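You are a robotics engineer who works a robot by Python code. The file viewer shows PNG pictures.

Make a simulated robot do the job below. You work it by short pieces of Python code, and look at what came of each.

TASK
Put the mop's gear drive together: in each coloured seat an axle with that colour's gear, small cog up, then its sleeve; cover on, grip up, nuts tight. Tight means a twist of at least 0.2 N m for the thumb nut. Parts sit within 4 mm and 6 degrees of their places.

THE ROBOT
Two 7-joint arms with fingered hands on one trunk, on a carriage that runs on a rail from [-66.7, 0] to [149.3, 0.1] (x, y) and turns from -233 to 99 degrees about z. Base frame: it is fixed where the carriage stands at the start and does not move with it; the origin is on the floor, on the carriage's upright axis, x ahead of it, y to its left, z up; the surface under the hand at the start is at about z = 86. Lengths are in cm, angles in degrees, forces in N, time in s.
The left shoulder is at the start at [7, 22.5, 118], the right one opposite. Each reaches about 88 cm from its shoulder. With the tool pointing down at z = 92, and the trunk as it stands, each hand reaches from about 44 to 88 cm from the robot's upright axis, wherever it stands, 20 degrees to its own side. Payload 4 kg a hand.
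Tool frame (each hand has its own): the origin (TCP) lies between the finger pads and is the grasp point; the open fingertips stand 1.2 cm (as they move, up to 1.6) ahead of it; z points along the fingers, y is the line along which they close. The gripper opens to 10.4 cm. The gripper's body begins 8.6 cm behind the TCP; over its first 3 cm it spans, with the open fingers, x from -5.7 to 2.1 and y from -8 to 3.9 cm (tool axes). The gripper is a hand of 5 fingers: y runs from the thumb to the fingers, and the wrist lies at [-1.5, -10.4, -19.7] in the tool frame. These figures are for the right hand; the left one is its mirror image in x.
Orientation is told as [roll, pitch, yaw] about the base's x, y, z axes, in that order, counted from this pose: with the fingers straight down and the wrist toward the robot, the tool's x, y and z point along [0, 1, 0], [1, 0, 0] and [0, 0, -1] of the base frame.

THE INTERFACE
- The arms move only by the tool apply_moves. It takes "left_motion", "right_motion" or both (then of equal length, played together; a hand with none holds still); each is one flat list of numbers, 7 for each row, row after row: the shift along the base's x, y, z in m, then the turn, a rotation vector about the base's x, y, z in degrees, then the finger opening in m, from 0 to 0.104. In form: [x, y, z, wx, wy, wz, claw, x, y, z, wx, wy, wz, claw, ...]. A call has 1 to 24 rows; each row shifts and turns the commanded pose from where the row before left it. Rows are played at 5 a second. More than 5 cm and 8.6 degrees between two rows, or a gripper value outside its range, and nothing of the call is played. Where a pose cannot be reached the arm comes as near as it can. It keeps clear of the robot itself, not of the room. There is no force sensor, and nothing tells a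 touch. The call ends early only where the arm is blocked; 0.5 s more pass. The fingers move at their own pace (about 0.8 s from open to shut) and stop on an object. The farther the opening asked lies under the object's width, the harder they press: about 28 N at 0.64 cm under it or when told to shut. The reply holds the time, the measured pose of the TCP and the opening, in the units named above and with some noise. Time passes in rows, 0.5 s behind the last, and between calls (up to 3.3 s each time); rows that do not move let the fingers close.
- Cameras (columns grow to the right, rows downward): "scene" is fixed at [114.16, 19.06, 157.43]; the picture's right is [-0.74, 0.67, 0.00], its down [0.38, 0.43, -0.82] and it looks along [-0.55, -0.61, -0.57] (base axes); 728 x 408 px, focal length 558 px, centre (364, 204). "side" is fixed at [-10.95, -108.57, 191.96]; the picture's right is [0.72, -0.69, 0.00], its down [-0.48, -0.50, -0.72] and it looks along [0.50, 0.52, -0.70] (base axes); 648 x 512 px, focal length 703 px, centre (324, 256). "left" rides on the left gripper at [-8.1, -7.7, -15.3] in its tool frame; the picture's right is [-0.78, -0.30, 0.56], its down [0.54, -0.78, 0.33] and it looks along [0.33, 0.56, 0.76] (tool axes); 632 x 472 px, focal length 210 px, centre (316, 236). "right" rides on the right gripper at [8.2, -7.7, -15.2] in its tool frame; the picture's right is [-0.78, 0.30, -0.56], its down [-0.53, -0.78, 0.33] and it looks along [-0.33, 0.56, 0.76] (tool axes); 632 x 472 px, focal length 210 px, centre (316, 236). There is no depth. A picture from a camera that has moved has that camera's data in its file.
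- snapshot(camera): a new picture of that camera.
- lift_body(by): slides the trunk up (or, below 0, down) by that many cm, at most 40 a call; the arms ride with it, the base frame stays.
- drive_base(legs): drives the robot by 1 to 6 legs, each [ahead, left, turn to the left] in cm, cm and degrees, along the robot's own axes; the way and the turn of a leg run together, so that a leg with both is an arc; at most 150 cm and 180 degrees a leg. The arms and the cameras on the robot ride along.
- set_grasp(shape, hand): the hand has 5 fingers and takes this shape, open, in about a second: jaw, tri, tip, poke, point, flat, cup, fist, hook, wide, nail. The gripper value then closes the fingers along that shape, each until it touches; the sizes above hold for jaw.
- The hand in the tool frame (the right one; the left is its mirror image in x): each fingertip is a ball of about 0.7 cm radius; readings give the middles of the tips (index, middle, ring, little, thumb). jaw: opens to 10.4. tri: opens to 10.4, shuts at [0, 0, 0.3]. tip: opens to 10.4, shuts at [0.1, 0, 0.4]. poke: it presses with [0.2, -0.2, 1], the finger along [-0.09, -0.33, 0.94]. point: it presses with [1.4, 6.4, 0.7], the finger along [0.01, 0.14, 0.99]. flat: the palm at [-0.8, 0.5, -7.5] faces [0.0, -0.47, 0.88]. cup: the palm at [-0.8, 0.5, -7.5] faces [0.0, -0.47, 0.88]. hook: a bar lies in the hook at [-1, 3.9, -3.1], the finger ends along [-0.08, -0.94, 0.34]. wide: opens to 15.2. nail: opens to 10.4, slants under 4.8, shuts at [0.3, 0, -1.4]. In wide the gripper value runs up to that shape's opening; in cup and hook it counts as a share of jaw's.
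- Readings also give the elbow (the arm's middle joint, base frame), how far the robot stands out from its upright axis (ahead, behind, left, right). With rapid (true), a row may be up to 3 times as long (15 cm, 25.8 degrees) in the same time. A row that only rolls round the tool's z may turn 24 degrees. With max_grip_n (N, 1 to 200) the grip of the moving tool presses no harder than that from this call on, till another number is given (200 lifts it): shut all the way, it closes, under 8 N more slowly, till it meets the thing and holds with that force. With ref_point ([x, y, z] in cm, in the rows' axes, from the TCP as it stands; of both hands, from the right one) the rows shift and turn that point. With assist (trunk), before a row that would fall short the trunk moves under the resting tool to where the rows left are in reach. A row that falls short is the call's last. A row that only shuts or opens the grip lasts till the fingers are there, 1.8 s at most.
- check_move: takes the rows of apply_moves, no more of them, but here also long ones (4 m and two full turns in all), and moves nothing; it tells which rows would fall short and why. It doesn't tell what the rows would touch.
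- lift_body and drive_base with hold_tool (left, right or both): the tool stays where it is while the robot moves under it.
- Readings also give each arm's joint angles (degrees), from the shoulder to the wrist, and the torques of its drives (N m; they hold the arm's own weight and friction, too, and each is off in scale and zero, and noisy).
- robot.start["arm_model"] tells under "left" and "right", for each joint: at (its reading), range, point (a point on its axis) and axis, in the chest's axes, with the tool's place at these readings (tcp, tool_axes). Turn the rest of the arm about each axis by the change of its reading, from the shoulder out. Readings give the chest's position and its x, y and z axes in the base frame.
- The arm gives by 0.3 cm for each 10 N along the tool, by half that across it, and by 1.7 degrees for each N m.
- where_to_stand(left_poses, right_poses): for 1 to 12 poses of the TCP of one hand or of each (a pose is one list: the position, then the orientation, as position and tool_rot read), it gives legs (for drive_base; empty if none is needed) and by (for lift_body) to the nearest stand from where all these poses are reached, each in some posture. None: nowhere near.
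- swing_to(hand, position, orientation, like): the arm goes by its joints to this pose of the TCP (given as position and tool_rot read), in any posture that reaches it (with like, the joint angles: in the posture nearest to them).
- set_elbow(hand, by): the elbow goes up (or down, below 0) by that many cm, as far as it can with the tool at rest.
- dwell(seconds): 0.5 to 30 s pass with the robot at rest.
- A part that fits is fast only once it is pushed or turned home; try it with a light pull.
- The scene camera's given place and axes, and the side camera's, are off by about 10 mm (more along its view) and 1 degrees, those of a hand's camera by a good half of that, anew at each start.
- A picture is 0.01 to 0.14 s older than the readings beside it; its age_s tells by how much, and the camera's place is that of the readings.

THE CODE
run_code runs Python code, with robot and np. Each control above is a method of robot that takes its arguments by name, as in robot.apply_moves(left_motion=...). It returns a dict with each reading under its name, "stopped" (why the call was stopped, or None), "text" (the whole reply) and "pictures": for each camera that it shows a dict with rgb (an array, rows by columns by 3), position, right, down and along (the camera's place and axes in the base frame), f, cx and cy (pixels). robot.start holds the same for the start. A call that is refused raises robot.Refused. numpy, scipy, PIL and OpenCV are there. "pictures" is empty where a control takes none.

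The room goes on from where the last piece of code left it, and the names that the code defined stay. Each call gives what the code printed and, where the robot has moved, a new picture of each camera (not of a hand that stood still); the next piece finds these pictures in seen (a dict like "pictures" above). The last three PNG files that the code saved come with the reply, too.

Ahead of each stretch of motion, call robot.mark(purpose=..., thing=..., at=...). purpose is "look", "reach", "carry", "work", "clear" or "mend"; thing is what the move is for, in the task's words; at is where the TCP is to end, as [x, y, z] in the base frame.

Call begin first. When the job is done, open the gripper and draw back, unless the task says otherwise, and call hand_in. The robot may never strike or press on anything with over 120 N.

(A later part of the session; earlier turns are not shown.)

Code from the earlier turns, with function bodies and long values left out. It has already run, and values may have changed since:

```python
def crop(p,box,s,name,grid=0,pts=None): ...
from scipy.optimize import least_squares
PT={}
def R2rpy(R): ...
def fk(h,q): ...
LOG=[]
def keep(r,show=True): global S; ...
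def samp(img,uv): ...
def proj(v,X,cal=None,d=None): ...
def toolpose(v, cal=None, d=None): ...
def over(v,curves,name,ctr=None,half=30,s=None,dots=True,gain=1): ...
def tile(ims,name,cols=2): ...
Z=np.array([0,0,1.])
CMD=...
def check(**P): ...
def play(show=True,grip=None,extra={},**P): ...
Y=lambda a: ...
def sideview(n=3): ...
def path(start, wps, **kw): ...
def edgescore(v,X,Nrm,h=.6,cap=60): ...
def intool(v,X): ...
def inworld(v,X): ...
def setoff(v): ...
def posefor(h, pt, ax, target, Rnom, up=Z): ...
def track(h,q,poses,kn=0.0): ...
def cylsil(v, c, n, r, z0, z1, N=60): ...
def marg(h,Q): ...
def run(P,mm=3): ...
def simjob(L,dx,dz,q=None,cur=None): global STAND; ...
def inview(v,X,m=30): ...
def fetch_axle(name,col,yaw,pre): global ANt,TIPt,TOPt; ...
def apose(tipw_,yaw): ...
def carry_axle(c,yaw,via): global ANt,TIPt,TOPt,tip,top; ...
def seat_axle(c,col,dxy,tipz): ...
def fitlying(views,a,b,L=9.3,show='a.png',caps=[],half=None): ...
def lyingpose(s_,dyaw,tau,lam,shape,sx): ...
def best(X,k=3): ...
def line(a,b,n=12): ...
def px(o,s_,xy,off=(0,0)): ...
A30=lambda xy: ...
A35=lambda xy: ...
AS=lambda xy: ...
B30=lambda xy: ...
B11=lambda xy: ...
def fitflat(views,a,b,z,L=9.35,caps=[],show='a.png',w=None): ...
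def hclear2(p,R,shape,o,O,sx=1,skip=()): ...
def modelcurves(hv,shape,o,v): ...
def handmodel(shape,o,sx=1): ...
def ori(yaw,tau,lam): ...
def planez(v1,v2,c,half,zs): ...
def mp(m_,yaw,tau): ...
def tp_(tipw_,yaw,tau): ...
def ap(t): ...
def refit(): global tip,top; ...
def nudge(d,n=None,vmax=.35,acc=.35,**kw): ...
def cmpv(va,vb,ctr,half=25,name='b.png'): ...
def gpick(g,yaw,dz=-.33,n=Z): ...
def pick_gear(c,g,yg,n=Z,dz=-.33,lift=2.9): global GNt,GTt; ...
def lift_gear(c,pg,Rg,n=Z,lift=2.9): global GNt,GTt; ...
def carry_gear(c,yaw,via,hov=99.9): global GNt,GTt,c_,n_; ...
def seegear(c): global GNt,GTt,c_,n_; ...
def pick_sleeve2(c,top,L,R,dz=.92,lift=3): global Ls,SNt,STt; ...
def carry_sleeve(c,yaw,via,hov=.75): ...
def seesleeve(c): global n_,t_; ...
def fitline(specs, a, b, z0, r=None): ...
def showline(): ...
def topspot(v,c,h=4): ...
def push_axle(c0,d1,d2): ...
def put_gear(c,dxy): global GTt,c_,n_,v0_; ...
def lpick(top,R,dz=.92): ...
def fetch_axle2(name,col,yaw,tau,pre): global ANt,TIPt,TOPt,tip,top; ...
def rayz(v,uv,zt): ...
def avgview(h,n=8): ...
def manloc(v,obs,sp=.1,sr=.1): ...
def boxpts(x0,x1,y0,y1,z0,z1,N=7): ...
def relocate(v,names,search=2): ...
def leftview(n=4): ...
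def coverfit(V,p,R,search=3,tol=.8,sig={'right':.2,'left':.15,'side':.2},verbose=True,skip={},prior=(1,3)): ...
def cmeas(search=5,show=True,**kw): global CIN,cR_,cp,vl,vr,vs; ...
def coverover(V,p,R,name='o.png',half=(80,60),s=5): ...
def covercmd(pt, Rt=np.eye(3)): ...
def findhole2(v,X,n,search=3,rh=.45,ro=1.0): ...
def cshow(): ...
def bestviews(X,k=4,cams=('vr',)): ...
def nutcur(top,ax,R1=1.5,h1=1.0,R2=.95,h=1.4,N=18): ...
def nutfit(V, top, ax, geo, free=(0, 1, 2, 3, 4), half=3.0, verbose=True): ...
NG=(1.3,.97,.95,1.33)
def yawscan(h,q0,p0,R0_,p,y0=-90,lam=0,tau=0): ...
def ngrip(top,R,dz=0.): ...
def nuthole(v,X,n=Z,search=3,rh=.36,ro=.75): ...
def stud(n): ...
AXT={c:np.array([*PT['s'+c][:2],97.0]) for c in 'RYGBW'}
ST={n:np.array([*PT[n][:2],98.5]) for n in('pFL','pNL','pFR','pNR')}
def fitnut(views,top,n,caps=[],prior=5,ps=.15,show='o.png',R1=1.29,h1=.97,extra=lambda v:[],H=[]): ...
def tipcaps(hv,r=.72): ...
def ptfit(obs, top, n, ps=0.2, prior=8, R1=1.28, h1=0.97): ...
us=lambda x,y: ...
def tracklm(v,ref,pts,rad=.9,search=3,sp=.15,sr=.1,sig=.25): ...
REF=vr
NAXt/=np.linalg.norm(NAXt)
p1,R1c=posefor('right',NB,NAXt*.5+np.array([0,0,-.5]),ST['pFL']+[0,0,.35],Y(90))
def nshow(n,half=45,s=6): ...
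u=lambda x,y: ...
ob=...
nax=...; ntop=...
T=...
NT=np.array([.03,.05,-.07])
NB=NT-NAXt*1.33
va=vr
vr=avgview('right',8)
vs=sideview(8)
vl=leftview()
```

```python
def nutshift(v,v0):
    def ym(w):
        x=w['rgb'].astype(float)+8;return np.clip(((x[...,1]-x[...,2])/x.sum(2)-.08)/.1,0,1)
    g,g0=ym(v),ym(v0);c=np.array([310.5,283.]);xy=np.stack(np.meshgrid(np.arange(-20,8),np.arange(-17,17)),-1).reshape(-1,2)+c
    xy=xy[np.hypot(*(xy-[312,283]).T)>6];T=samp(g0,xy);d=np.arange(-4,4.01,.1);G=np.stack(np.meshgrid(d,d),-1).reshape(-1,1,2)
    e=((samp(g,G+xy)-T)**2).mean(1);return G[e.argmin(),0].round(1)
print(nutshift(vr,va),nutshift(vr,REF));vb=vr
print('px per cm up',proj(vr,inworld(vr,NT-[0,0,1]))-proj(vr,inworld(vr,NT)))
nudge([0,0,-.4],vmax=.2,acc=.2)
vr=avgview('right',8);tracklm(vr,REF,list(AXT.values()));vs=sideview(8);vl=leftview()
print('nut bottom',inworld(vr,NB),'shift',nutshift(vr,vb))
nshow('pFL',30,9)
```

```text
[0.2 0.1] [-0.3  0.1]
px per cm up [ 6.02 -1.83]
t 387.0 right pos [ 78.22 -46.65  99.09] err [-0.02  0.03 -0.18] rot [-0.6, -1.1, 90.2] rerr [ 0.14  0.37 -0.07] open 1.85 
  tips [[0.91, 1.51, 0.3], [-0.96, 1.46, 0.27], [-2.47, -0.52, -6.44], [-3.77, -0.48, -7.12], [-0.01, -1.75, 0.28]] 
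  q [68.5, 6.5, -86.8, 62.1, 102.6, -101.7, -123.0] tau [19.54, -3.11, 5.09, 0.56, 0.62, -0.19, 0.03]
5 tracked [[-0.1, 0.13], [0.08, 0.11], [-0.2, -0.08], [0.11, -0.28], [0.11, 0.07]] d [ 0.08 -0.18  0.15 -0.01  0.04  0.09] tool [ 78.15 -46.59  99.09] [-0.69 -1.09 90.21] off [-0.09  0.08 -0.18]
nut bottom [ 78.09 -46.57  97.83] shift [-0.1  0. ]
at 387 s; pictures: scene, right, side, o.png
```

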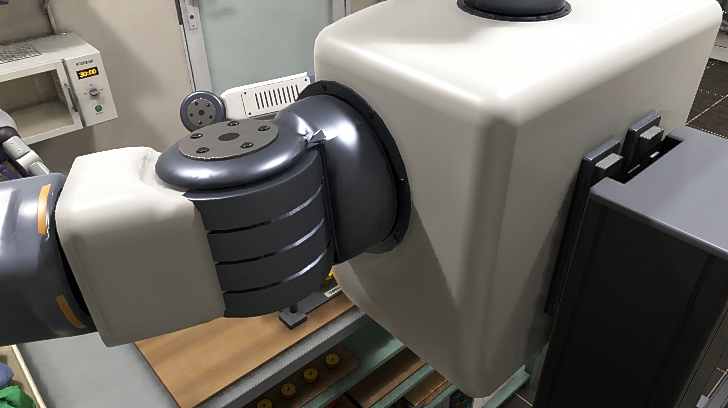

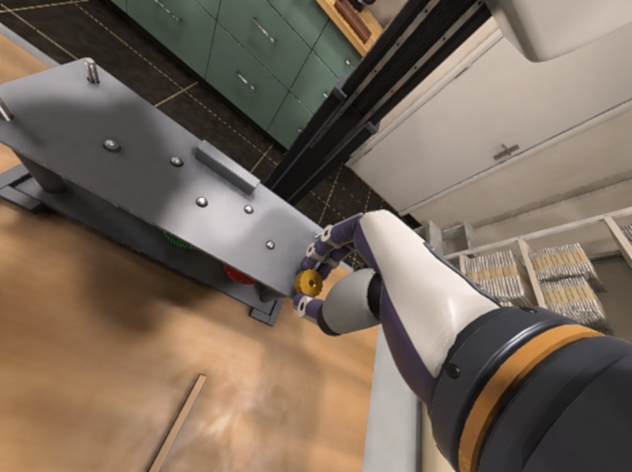

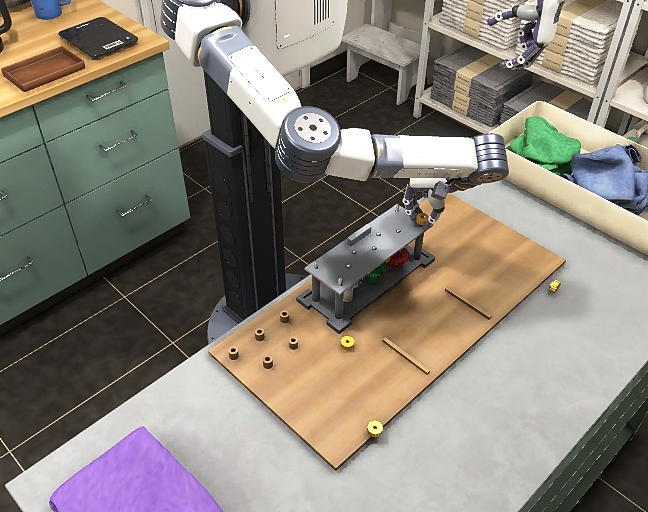

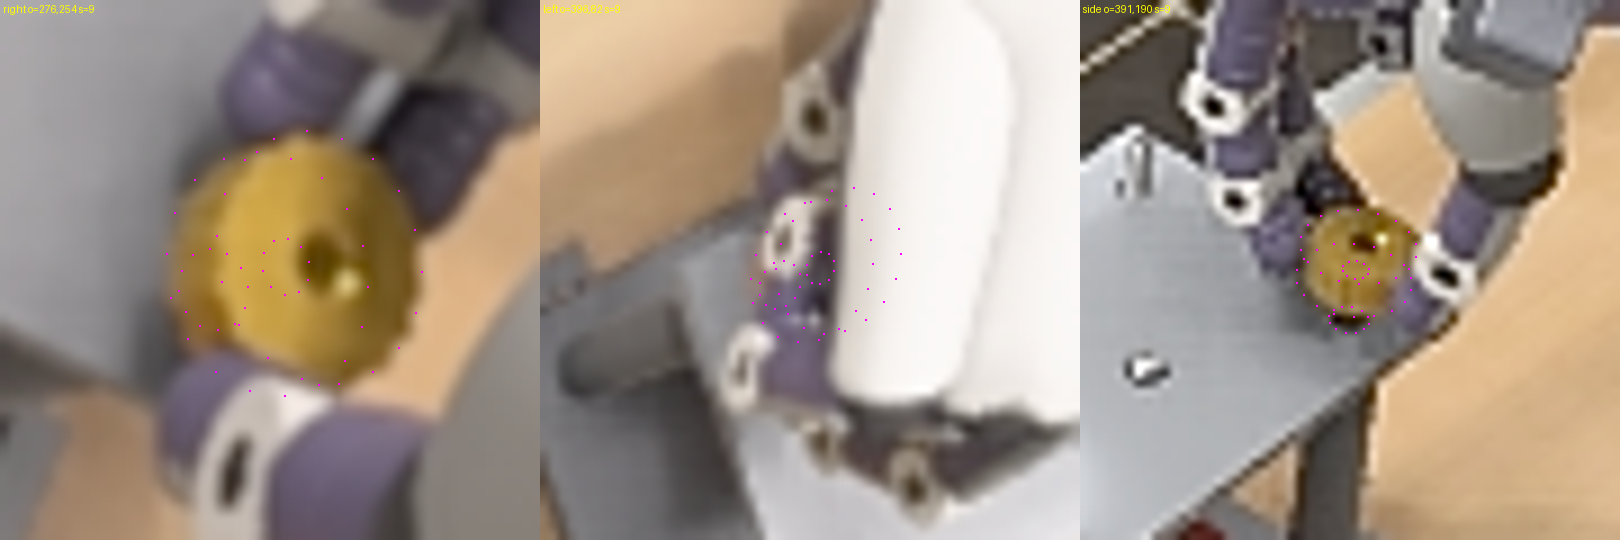

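```python
def ndown(dz,n='pFL',d=(0,0)):
    global vr,vs,vl
    nudge([*d,-dz],vmax=.2,acc=.2)
    vr=avgview('right',8);tracklm(vr,REF,list(AXT.values()));vs=sideview(8);vl=leftview()
    print('nut bottom',inworld(vr,NB),'shift',nutshift(vr,vb))
    nshow(n,30,9)
ndown(.45)
```

```text
t 388.0 right pos [ 78.09 -46.7   98.63] err [-0.15 -0.02 -0.19] rot [-0.6, -1.1, 90.2] rerr [ 0.14  0.37 -0.07] open 1.86 
  tips [[0.83, 1.6, 0.42], [-0.9, 1.6, 0.34], [-2.47, -0.52, -6.44], [-3.77, -0.48, -7.12], [-0.01, -1.75, 0.28]] 
  q [68.1, 6.4, -86.9, 61.6, 102.2, -101.4, -123.4] tau [20.93, -1.83, 5.31, 1.61, 0.79, -0.25, 0.07]
5 tracked [[-0.02, 0.08], [0.05, 0.11], [-0.31, -0.06], [0.08, -0.24], [0.15, 0.07]] d [ 0.01 -0.14  0.17 -0.01  0.03  0.07] tool [ 78.11 -46.54  98.51] [-0.68 -0.96 90.17] off [-0.14  0.14 -0.31]
nut bottom [ 78.05 -46.51  97.25] shift [-0.1 -0.3]
at 388 s; pictures: scene, right, side, o.png
```

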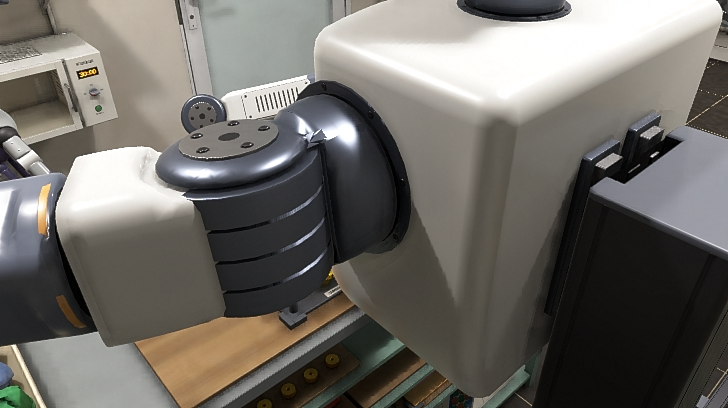

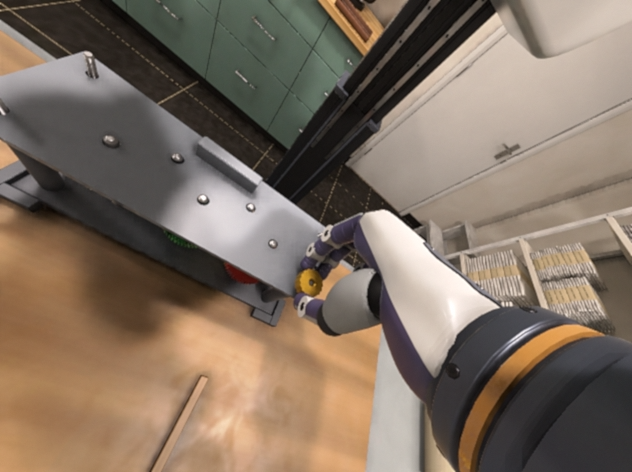

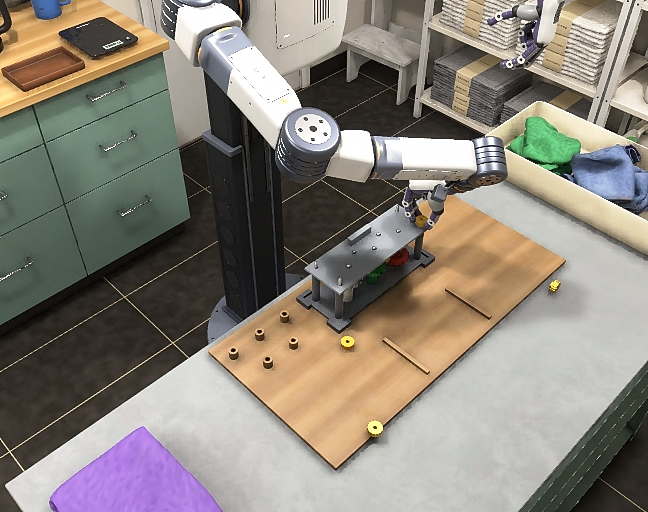

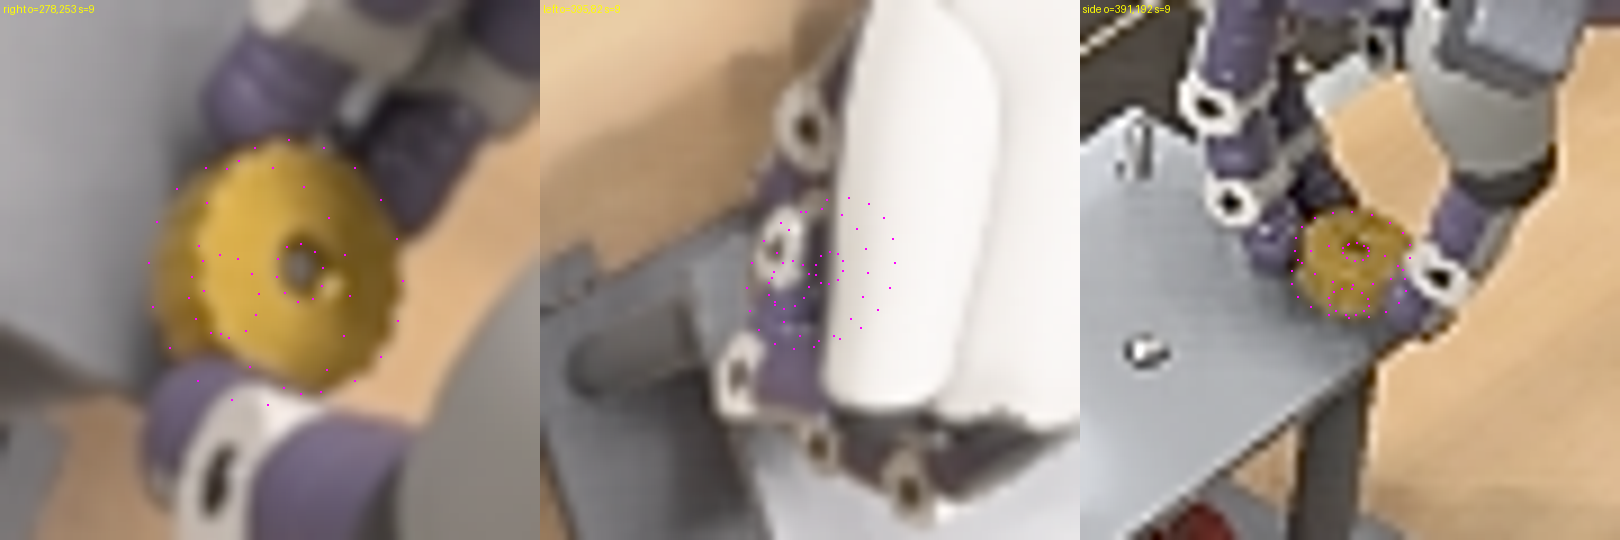

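```python
ndown(.28,d=(.03,-.03))
```

```text
t 388.8 right pos [ 78.11 -46.73  98.57] err [-0.16 -0.02  0.03] rot [-0.6, -1.1, 90.2] rerr [ 0.14  0.37 -0.07] open 1.93 
  tips [[0.74, 1.6, 0.4], [-0.78, 1.52, 0.42], [-2.47, -0.52, -6.44], [-3.77, -0.48, -7.12], [0.01, -1.81, 0.19]] 
  q [68.0, 6.3, -86.9, 61.3, 102.2, -101.3, -123.6] tau [19.17, -1.71, 4.67, 1.15, 0.55, -0.03, 0.03]
5 tracked [[-0.09, 0.04], [0.08, 0.12], [-0.34, 0.05], [0.16, -0.25], [0.12, 0.0]] d [ 0.04 -0.17  0.14 -0.01  0.03  0.1 ] tool [ 78.13 -46.55  98.45] [-0.77 -1.05 90.15] off [-0.15  0.16 -0.09]
nut bottom [ 78.07 -46.52  97.19] shift [ 0.3 -0.8]
at 389 s; pictures: scene, side, o.png
```

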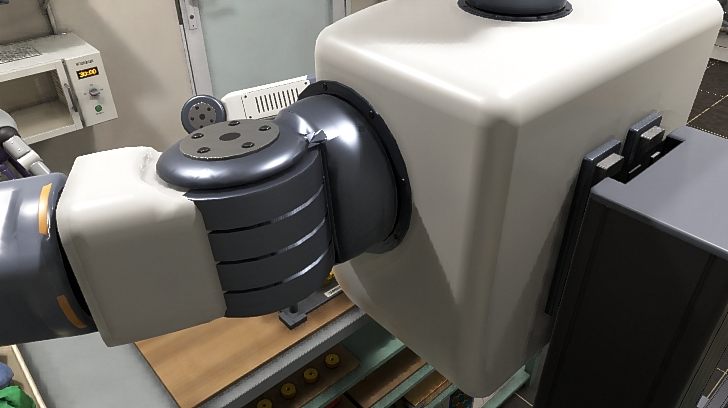

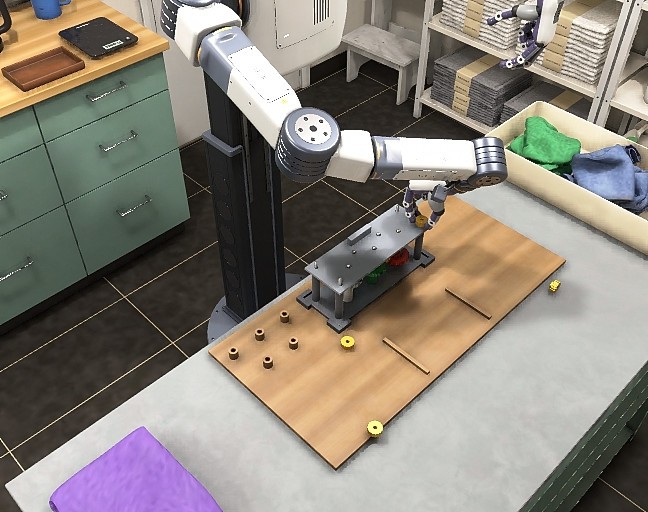

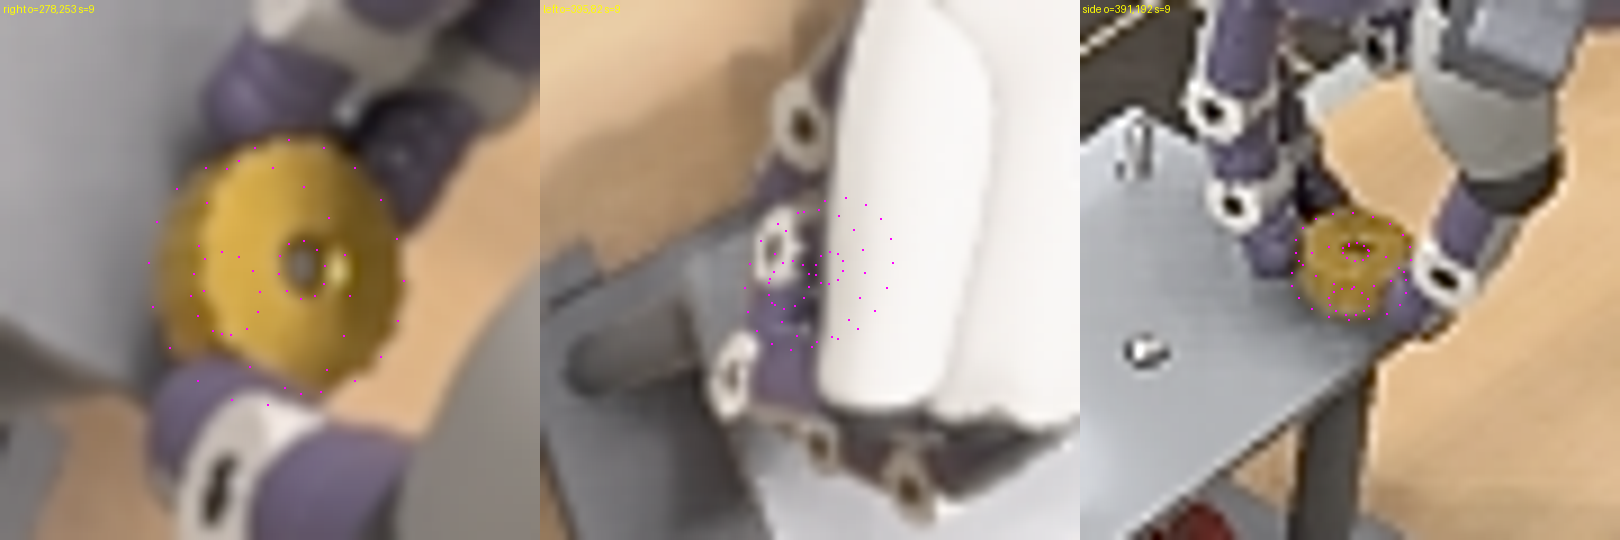

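```python
def wrist(q):
    x,Rx,P_,A_=fk('right',np.array(q,float));return Rx,A_[4:7],(P_[5]-x)@Rx
L=[l for l in LOG if 'right_joint torques' in l];print(len(L))
Qs=np.array([l['right_joint angles'] for l in L]);Ts=np.array([l['right_joint torques'] for l in L])
def feats(q):
    Rx,A,w=wrist(q);g=np.array([0,0,-1.])
    return [np.r_[[A[j]@np.cross(Rx[:,k],g) for k in range(3)],1] for j in range(3)]
F=np.array([feats(q) for q in Qs]);TM=[]
for j in range(3):
    s=least_squares(lambda k:np.r_[F[:,j]@k-Ts[:,4+j],k*.02],np.zeros(4),loss='cauchy',f_scale=.06);TM.append(s.x);r_=F[:,j]@s.x-Ts[:,4+j]
    print(j+5,s.x,'mad sd %.3f'%(1.48*np.median(np.abs(r_))))
def twist(l=None,verbose=True):
    l=l or S;q=l['right_joint angles'];Rx,A,w=wrist(q);f=feats(q);d=np.array([l['right_joint torques'][4+j]-f[j]@TM[j] for j in range(3)])
    M=np.linalg.solve(A@Rx,d);r_=np.array([0,0,.35])-w;rh=r_/np.linalg.norm(r_);Mz=M@rh/rh[2];Fp=np.cross(M-[0,0,Mz],r_/100)/(r_@r_/1e4)
    if verbose: print('twist %.2f Nm, side force (tool)'%Mz,Fp.round(1),'d',d.round(2))
    return Mz,Fp
Mz=np.array([twist(l,False)[0] for l in L]);print('sd',1.48*np.median(np.abs(Mz)),np.percentile(Mz,[2,10,50,90,98]))
for l in L[-8:]: twist(l)
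```

```text
193
5 [-0.03 -0.59 -0.72  0.22] mad sd 0.070
6 [-0.03 -0.61 -0.76 -0.01] mad sd 0.065
7 [-0.06 -0.03  0.03  0.06] mad sd 0.034
sd 0.04137331152804282 [-0.09 -0.05  0.    0.06  0.11]
twist 0.01 Nm, side force (tool) [-0.3 -0.4  0.2] d [ 0.09 -0.09 -0.01]
twist -0.03 Nm, side force (tool) [ 0.2 -0.1  0. ] d [-0.03 -0.06 -0.02]
twist 0.01 Nm, side force (tool) [-0.1  0.4 -0.2] d [ 0.1  -0.04  0.01]
twist 0.03 Nm, side force (tool) [ 0.1  0.2 -0.1] d [ 0.02 -0.03  0.03]
twist -0.00 Nm, side force (tool) [-0.6 -0.3  0.2] d [-0.    0.15 -0.03]
twist -0.04 Nm, side force (tool) [-0.6 -0.7  0.4] d [-0.08  0.18 -0.07]
twist -0.00 Nm, side force (tool) [-0.7  0.   0. ] d [ 0.09  0.12 -0.03]
twist -0.02 Nm, side force (tool) [-0.9 -1.3  0.7] d [-0.15  0.34 -0.07]
at 389 s; pictures: none, as the robot has not moved
```

```python
ECC=np.array([.03,.15,0]);WOFF=np.array([.08,0,0])
def spose_(n,yaw,z,o): return (np.array([*PT[n][:2],z])+WOFF-Y(yaw)@ECC,Y(yaw),o)
def stroke(n,y0,y1,z0,z1,o=0.,step=8.3,ease=True):
    N=int(np.ceil(abs(y1-y0)/step+(1 if ease else 0)));w=np.ones(N)
    if ease: w[0]=w[-1]=.5
    u=np.cumsum(w)/w.sum();return [spose_(n,y0+(y1-y0)*k,z0+(z1-z0)*k,o) for k in u]
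print(CMD['right'][0],spose_('pFL',90,98.55,0)[0])
robot.mark(purpose='work',thing='nut',at=[78.1,-46.6,98.4])
Vst=[vr]
for y0,y1,z0,z1 in((90,-5,98.56,98.53),(-5,-100,98.53,98.5)):
    P=stroke('pFL',y0,y1,z0,z1);Q=track('right',S['right_joint angles'],P);print(len(P),marg('right',Q))
    play(right=P,grip=12);m,f=twist();Vst.append(avgview('right',6))
    if abs(m)>.2 or np.linalg.norm(f)>7: break
vr=Vst[-1];vr['tp'],vr['tR']=toolpose(vr);vl=leftview();vs=sideview(8)
ims=[crop(v['rgb'],(280,253,340,313),9,None) for v in Vst];ims+=[over(v,nutcur(np.array([*PT['pFL'][:2],98.55]),Z,*NG)[:2],None,half=30,s=9) for v in(vl,vs)];tile(ims,'o.png',cols=3)
```

```text
[ 78.27 -46.71  98.54] [ 78.21 -46.72  98.55]
13 15.9159667308774
t 391.8 right pos [ 77.93 -46.62  98.58] err [-0.1  -0.04  0.05] rot [0.3, -0.3, -5.2] rerr [ 0.27 -0.33 -0.2 ] open 1.87 
  tips [[0.74, 1.6, 0.4], [-0.95, 1.61, 0.28], [-2.47, -0.52, -6.44], [-3.77, -0.48, -7.12], [0.0, -1.64, 0.18]] 
  q [59.5, 33.2, -82.5, 99.2, 78.8, -50.0, -25.2] tau [16.69, 2.78, 6.33, 1.24, 0.08, 0.45, 0.0]
twist -0.03 Nm, side force (tool) [-1.5 -0.9  0.6] d [-0.37 -0.08 -0.1 ]
13 14.497666869811496
t 394.8 right pos [ 78.09 -46.48  98.63] err [-0.09 -0.07  0.13] rot [0.1, -0.1, -100.3] rerr [-0.12 -0.08 -0.3 ] open 1.77 
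  tips [[0.89, 1.52, 0.43], [-0.87, 1.61, 0.36], [-2.47, -0.52, -6.44], [-3.77, -0.48, -7.12], [0.06, -1.59, 0.32]] 
  q [40.3, 17.3, -72.2, 110.2, 7.0, -100.5, 81.8] tau [13.47, -1.0, 3.34, 4.27, -0.13, -0.51, 0.04]
twist 0.07 Nm, side force (tool) [-2.4 -1.1  0.8] d [ 0.23 -0.62 -0.06]
at 395 s; pictures: scene, right, side, o.png
```

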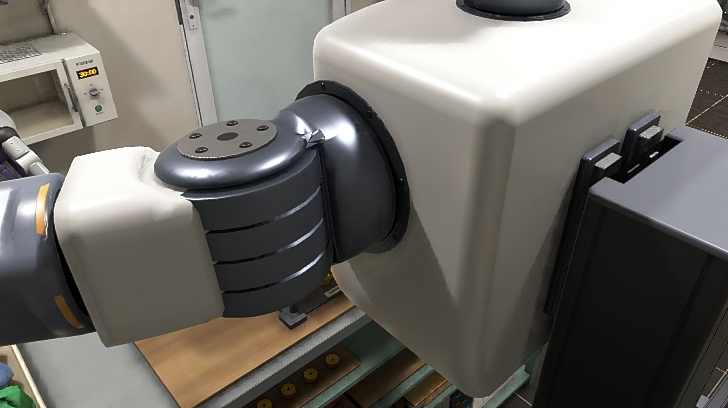

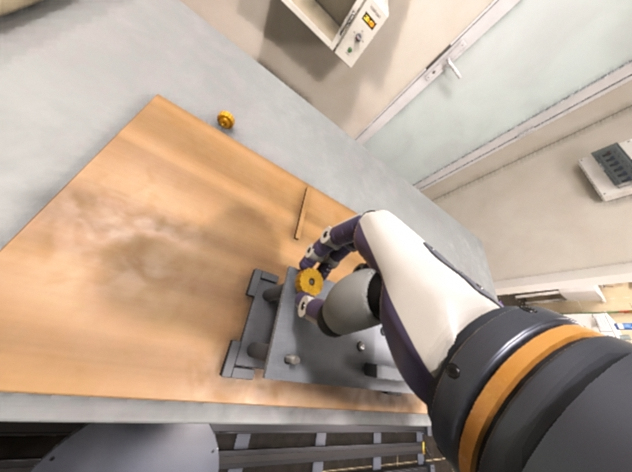

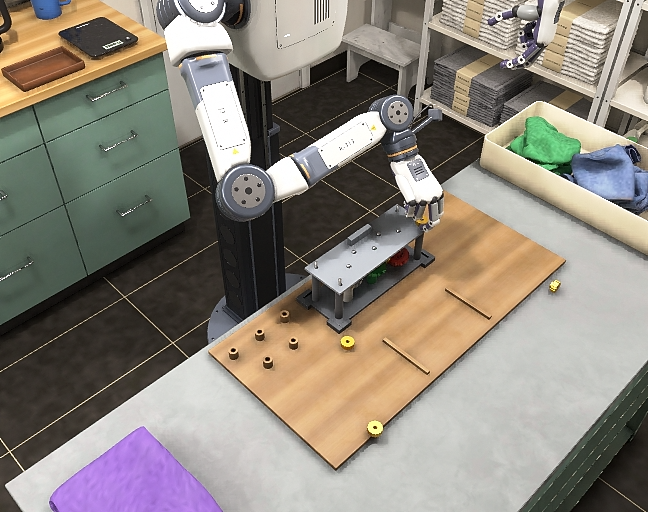

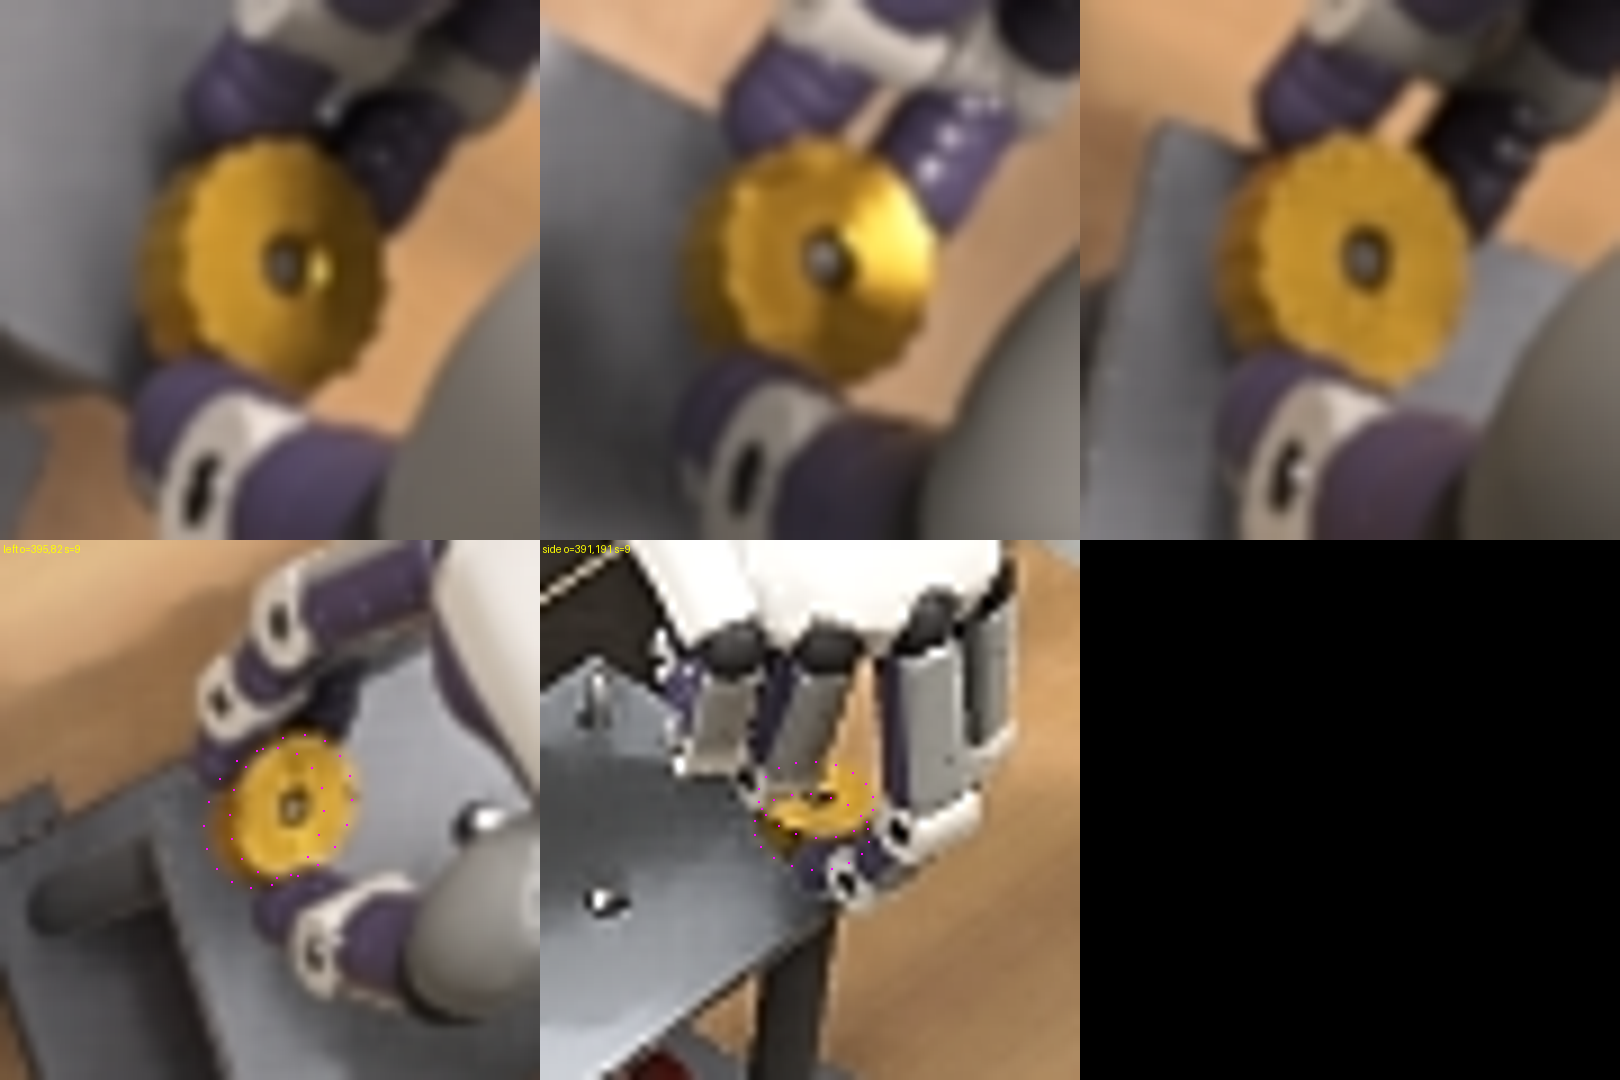

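```python
def nutz(n,v,verbose=True):
    # height of the nut's top from its outline in a fixed view
    zs=np.arange(98.0,99.0,.02);sc=[]
    for z in zs:
        c=np.array([*PT[n][:2],z]);X,U,near=cylsil(v,c,Z,1.27,0,-.97,N=48);Xi=c+1.27*U
        sc.append(edgescore(v,Xi,U,h=.7,cap=80).mean())
    return zs[np.argmax(sc)].round(2)
print('top',nutz('pFL',vl))
def back(n,y1,z,o=4.4,step=20.):
    pc,Rc,_=CMD['right'];y0=YAW;N=int(np.ceil(abs(y1-y0)/step+1));w=np.ones(N);w[0]=w[-1]=.5;u=np.cumsum(w)/w.sum()
    P=[(pc,Rc,o)]+[(pc,Y(y0+(y1-y0)*k),o) for k in u]
    return P+[spose_(n,y1,z,o),spose_(n,y1,z,0.)]
YAW=-100
P=back('pFL',110,98.6);Q=track('right',S['right_joint angles'],P);print(len(P),marg('right',Q),check(right=P)[:200])
play(right=P,grip=12);YAW=110;twist();Vst=[avgview('right',6)]
for y0,y1,z0,z1 in((110,5,98.6,98.52),(5,-100,98.52,98.46)):
    P=stroke('pFL',y0,y1,z0,z1)
    play(right=P);YAW=y1;m,f=twist();Vst.append(avgview('right',6))
    if abs(m)>.17 or np.linalg.norm(f)>7: break
def sshow(n,z=98.35):
    global vr,vl,vs
    vr=Vst[-1];vr['tp'],vr['tR']=toolpose(vr);vl=leftview();vs=sideview(8)
    ims=[crop(v['rgb'],(280,253,340,313),8,None) for v in Vst[-4:]];ims+=[over(v,nutcur(np.array([*PT[n][:2],z]),Z,*NG)[:2],None,half=20,s=12) for v in(vl,vs)];tile(ims,'o.png',cols=3)
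    print('top',nutz(n,vl))
sshow('pFL')
```

```text
top 98.66
15 12.440768711168985 every row is in reach
right fingertips at the last pose, as now bent (base frame): [[76.8, -45.5, 98.2], [78.5, -44.9, 98.2], [80.7, -46.4, 105.1], [81.8, -46.0, 105.7], [78.7, -48.3, 98.3]]
t 400.8 right pos [ 78.12 -46.7   98.61] err [-0.14 -0.    0.01] rot [0.2, 0.0, 109.9] rerr [-0.07  0.19 -0.1 ] open 1.9 
  tips [[0.89, 1.52, 0.43], [-0.87, 1.5, 0.44], [-2.4, -0.69, -6.15], [-3.52, -0.81, -6.72], [-0.02, -1.76, 0.17]] 
  q [73.0, 1.7, -96.7, 60.4, 102.6, -104.0, -138.6] tau [22.01, -2.44, 5.62, -0.16, 0.41, -0.24, 0.09]
twist 0.02 Nm, side force (tool) [-0.1 -1.2  0.6] d [-0.16  0.25 -0.01]
t 404.2 right pos [ 78.1  -46.73  98.6 ] err [ 0.07 -0.12  0.08] rot [0.2, -0.3, 4.5] rerr [ 0.22 -0.28 -0.5 ] open 1.77 
  tips [[0.98, 1.44, 0.45], [-0.74, 1.47, 0.43], [-2.55, -0.51, -6.44], [-3.68, -0.64, -7.01], [-0.05, -1.73, 0.26]] 
  q [66.4, 31.6, -90.4, 95.0, 92.0, -48.2, -39.7] tau [17.99, 3.12, 5.72, 0.7, 0.38, 0.09, 0.1]
twist 0.02 Nm, side force (tool) [ 0.3 -1.6  0.8] d [-0.15 -0.35  0.  ]
t 407.5 right pos [ 77.97 -46.62  98.55] err [-0.21 -0.21  0.09] rot [0.4, -0.1, -100.4] rerr [-0.17 -0.38 -0.4 ] open 1.89 
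  tips [[0.87, 1.62, 0.4], [-0.74, 1.47, 0.43], [-2.55, -0.51, -6.44], [-3.68, -0.64, -7.01], [-0.05, -1.77, 0.11]] 
  q [45.7, 18.8, -77.8, 110.2, 11.4, -99.5, 87.4] tau [13.06, -1.98, 4.26, 4.54, 0.18, -0.14, 0.05]
twist 0.02 Nm, side force (tool) [-0.7 -2.2  1.2] d [ 0.55 -0.19 -0.05]
top 98.56
at 408 s; pictures: scene, side, o.png
```

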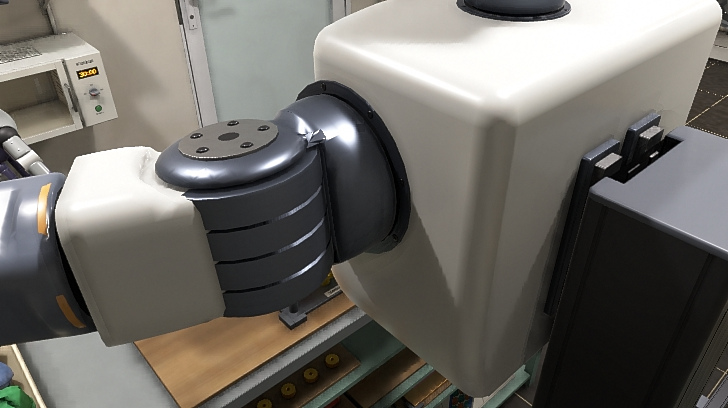

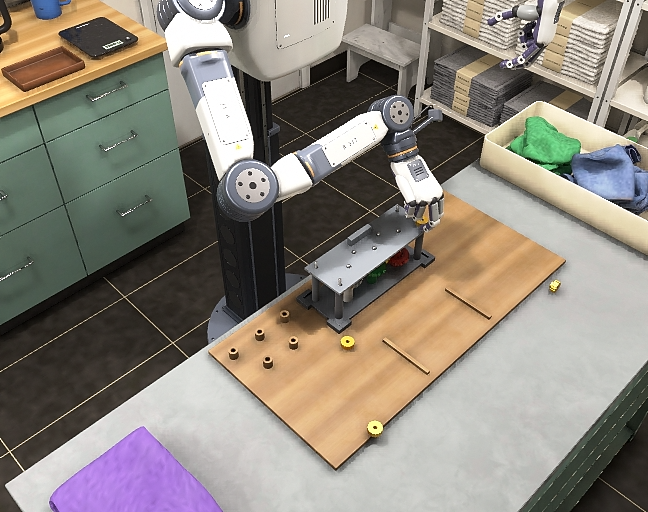

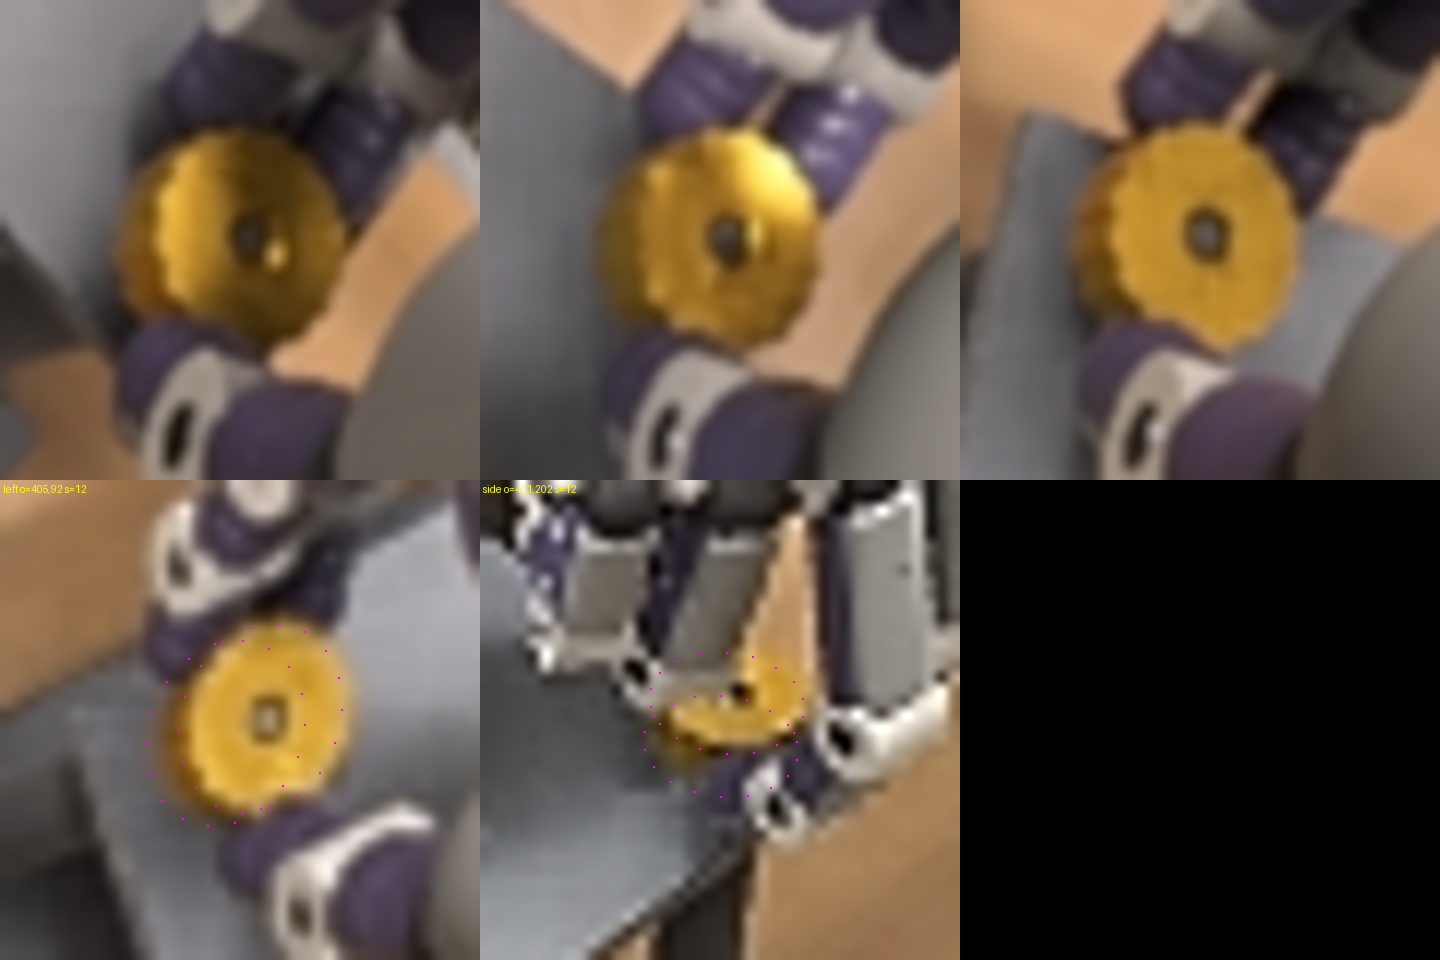

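```python
TOT=400
def cycle(n,ya,yb,z,grip=12,parts=2,lim=.15,dz=.1):
    global YAW,TOT,Vst
    P=back(n,ya,z);Q=track('right',S['right_joint angles'],P);mg=marg('right',Q)
    if mg<3: print('margin',mg);return None
    play(right=P,grip=grip,show=False);YAW=ya;Vst=[avgview('right',4)]
    ys=np.linspace(ya,yb,parts+1);zs=np.linspace(z,z-dz,parts+1)
    for k in range(parts):
        play(right=stroke(n,ys[k],ys[k+1],zs[k],zs[k+1]),show=False);YAW=ys[k+1];TOT+=ys[k]-ys[k+1]
        print('total',TOT,'yaw',YAW,'err',np.array(S['right_position'])-CMD['right'][0],'q',S['right_joint angles'],'open',S['right_opening'],end=' ');m,f=twist();Vst.append(avgview('right',4))
        if abs(m)>lim or np.linalg.norm(f)>7: return m
    return m
m=cycle('pFL',110,-100,98.55);sshow('pFL')
```

```text
total 505.0 yaw 5.0 err [-0.02 -0.22 -0.04] q [71.6, 31.3, -97.6, 94.8, 96.7, -43.4, -40.7] open 1.85 twist -0.02 Nm, side force (tool) [ 1.5 -0.8  0.3] d [ 0.13 -0.37  0.03]
total 610.0 yaw -100.0 err [-0.25 -0.12 -0.01] q [51.7, 19.8, -84.4, 110.3, 16.3, -97.8, 93.8] open 1.79 twist 0.11 Nm, side force (tool) [ 1.8 -0.  -0.1] d [-0.05  0.35  0.15]
top 98.5
at 420 s; pictures: scene, side, o.png
```

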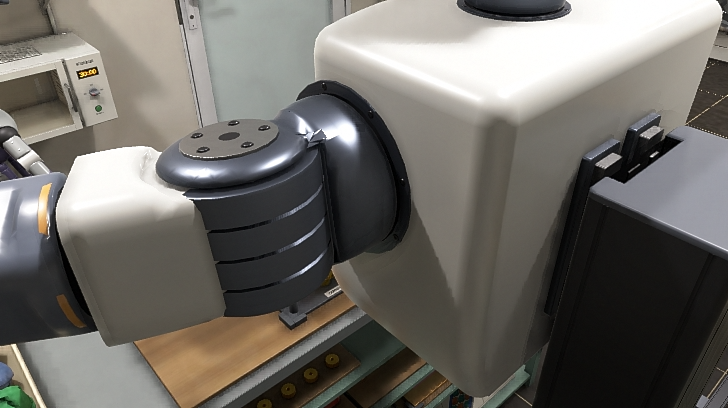

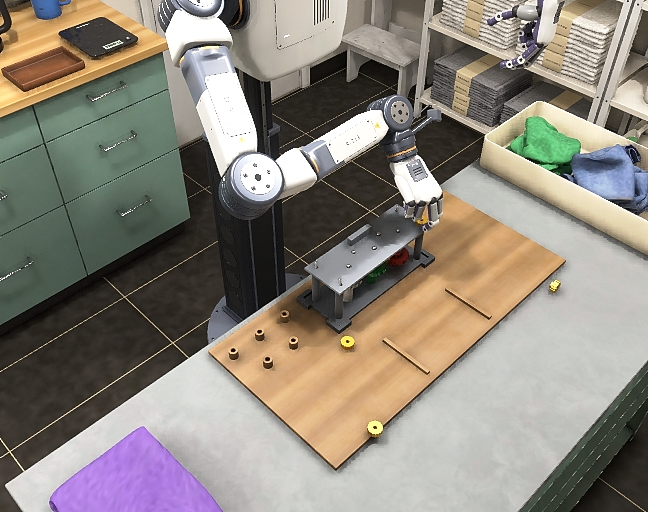

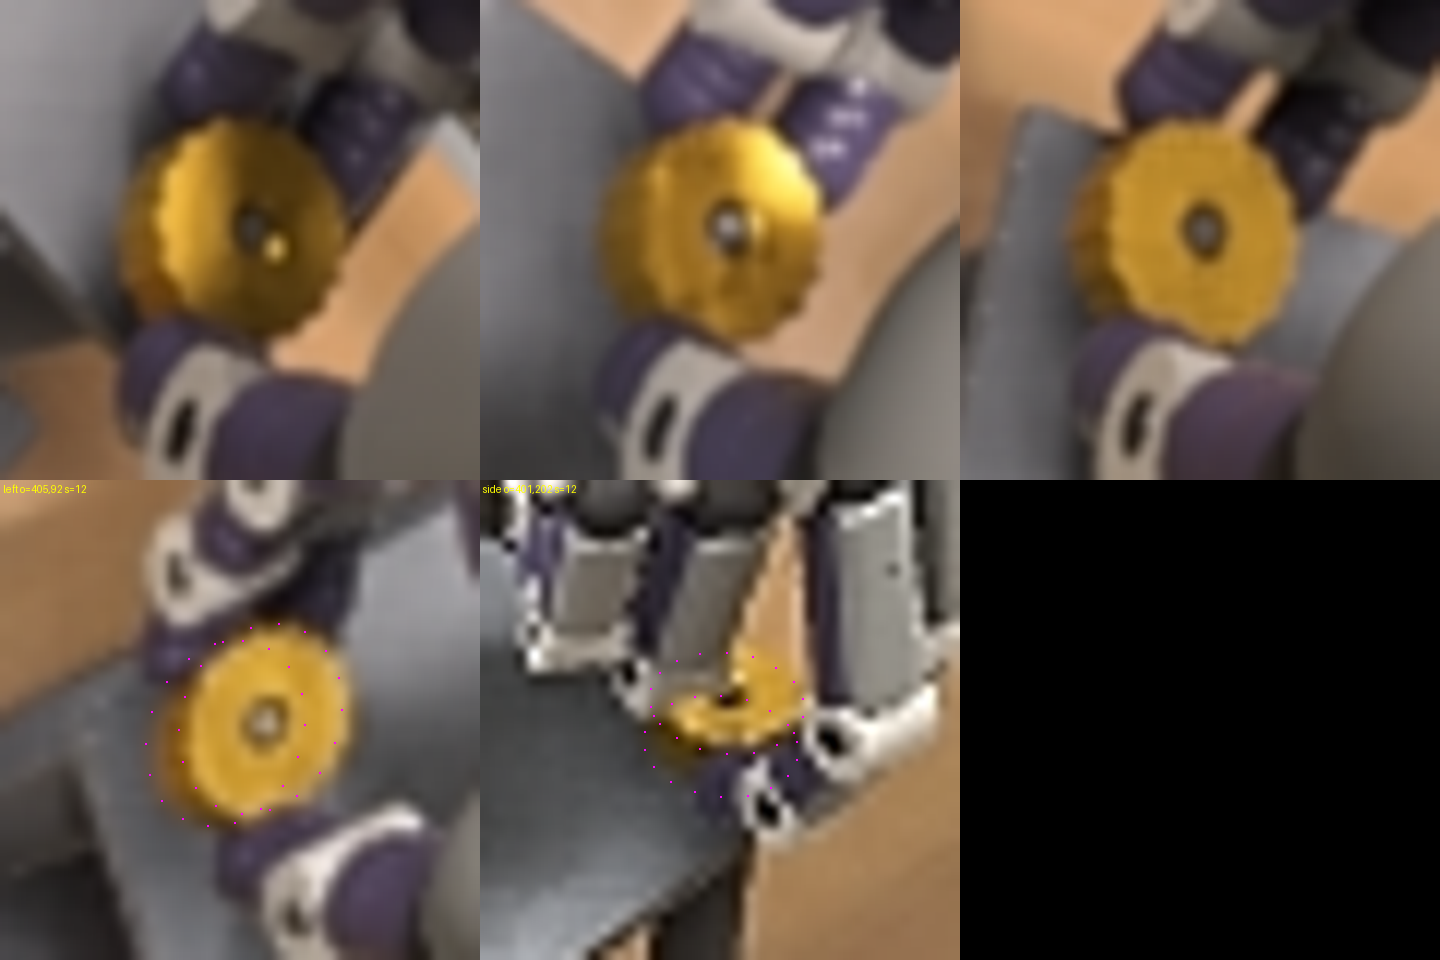

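```python
pc,Rc,oc=CMD['right']
P=[(pc,Rc,0.)]*2+stroke('pFL',-100,-115,98.45,98.45,step=5)
play(right=P,grip=28);YAW=-115;TOT+=15;twist();Vst.append(avgview('right',6));sshow('pFL')
```

```text
t 421.5 right pos [ 78.   -46.49  98.45] err [-0.22 -0.07  0.  ] rot [0.3, 0.0, -115.5] rerr [-0.13 -0.27 -0.5 ] open 1.38 
  tips [[0.76, 1.65, 0.44], [-0.97, 1.34, 0.28], [-2.52, -0.39, -6.5], [-3.74, -0.49, -7.07], [0.1, -1.62, 0.35]] 
  q [49.8, 14.6, -82.0, 106.0, 15.6, -108.3, 103.7] tau [16.75, -4.79, 6.19, 3.9, -0.53, 0.19, 0.21]
twist 0.05 Nm, side force (tool) [ 1.7  0.3 -0.3] d [-0.19  0.32  0.11]
top 98.4
at 422 s; pictures: scene, right, side, o.png
```

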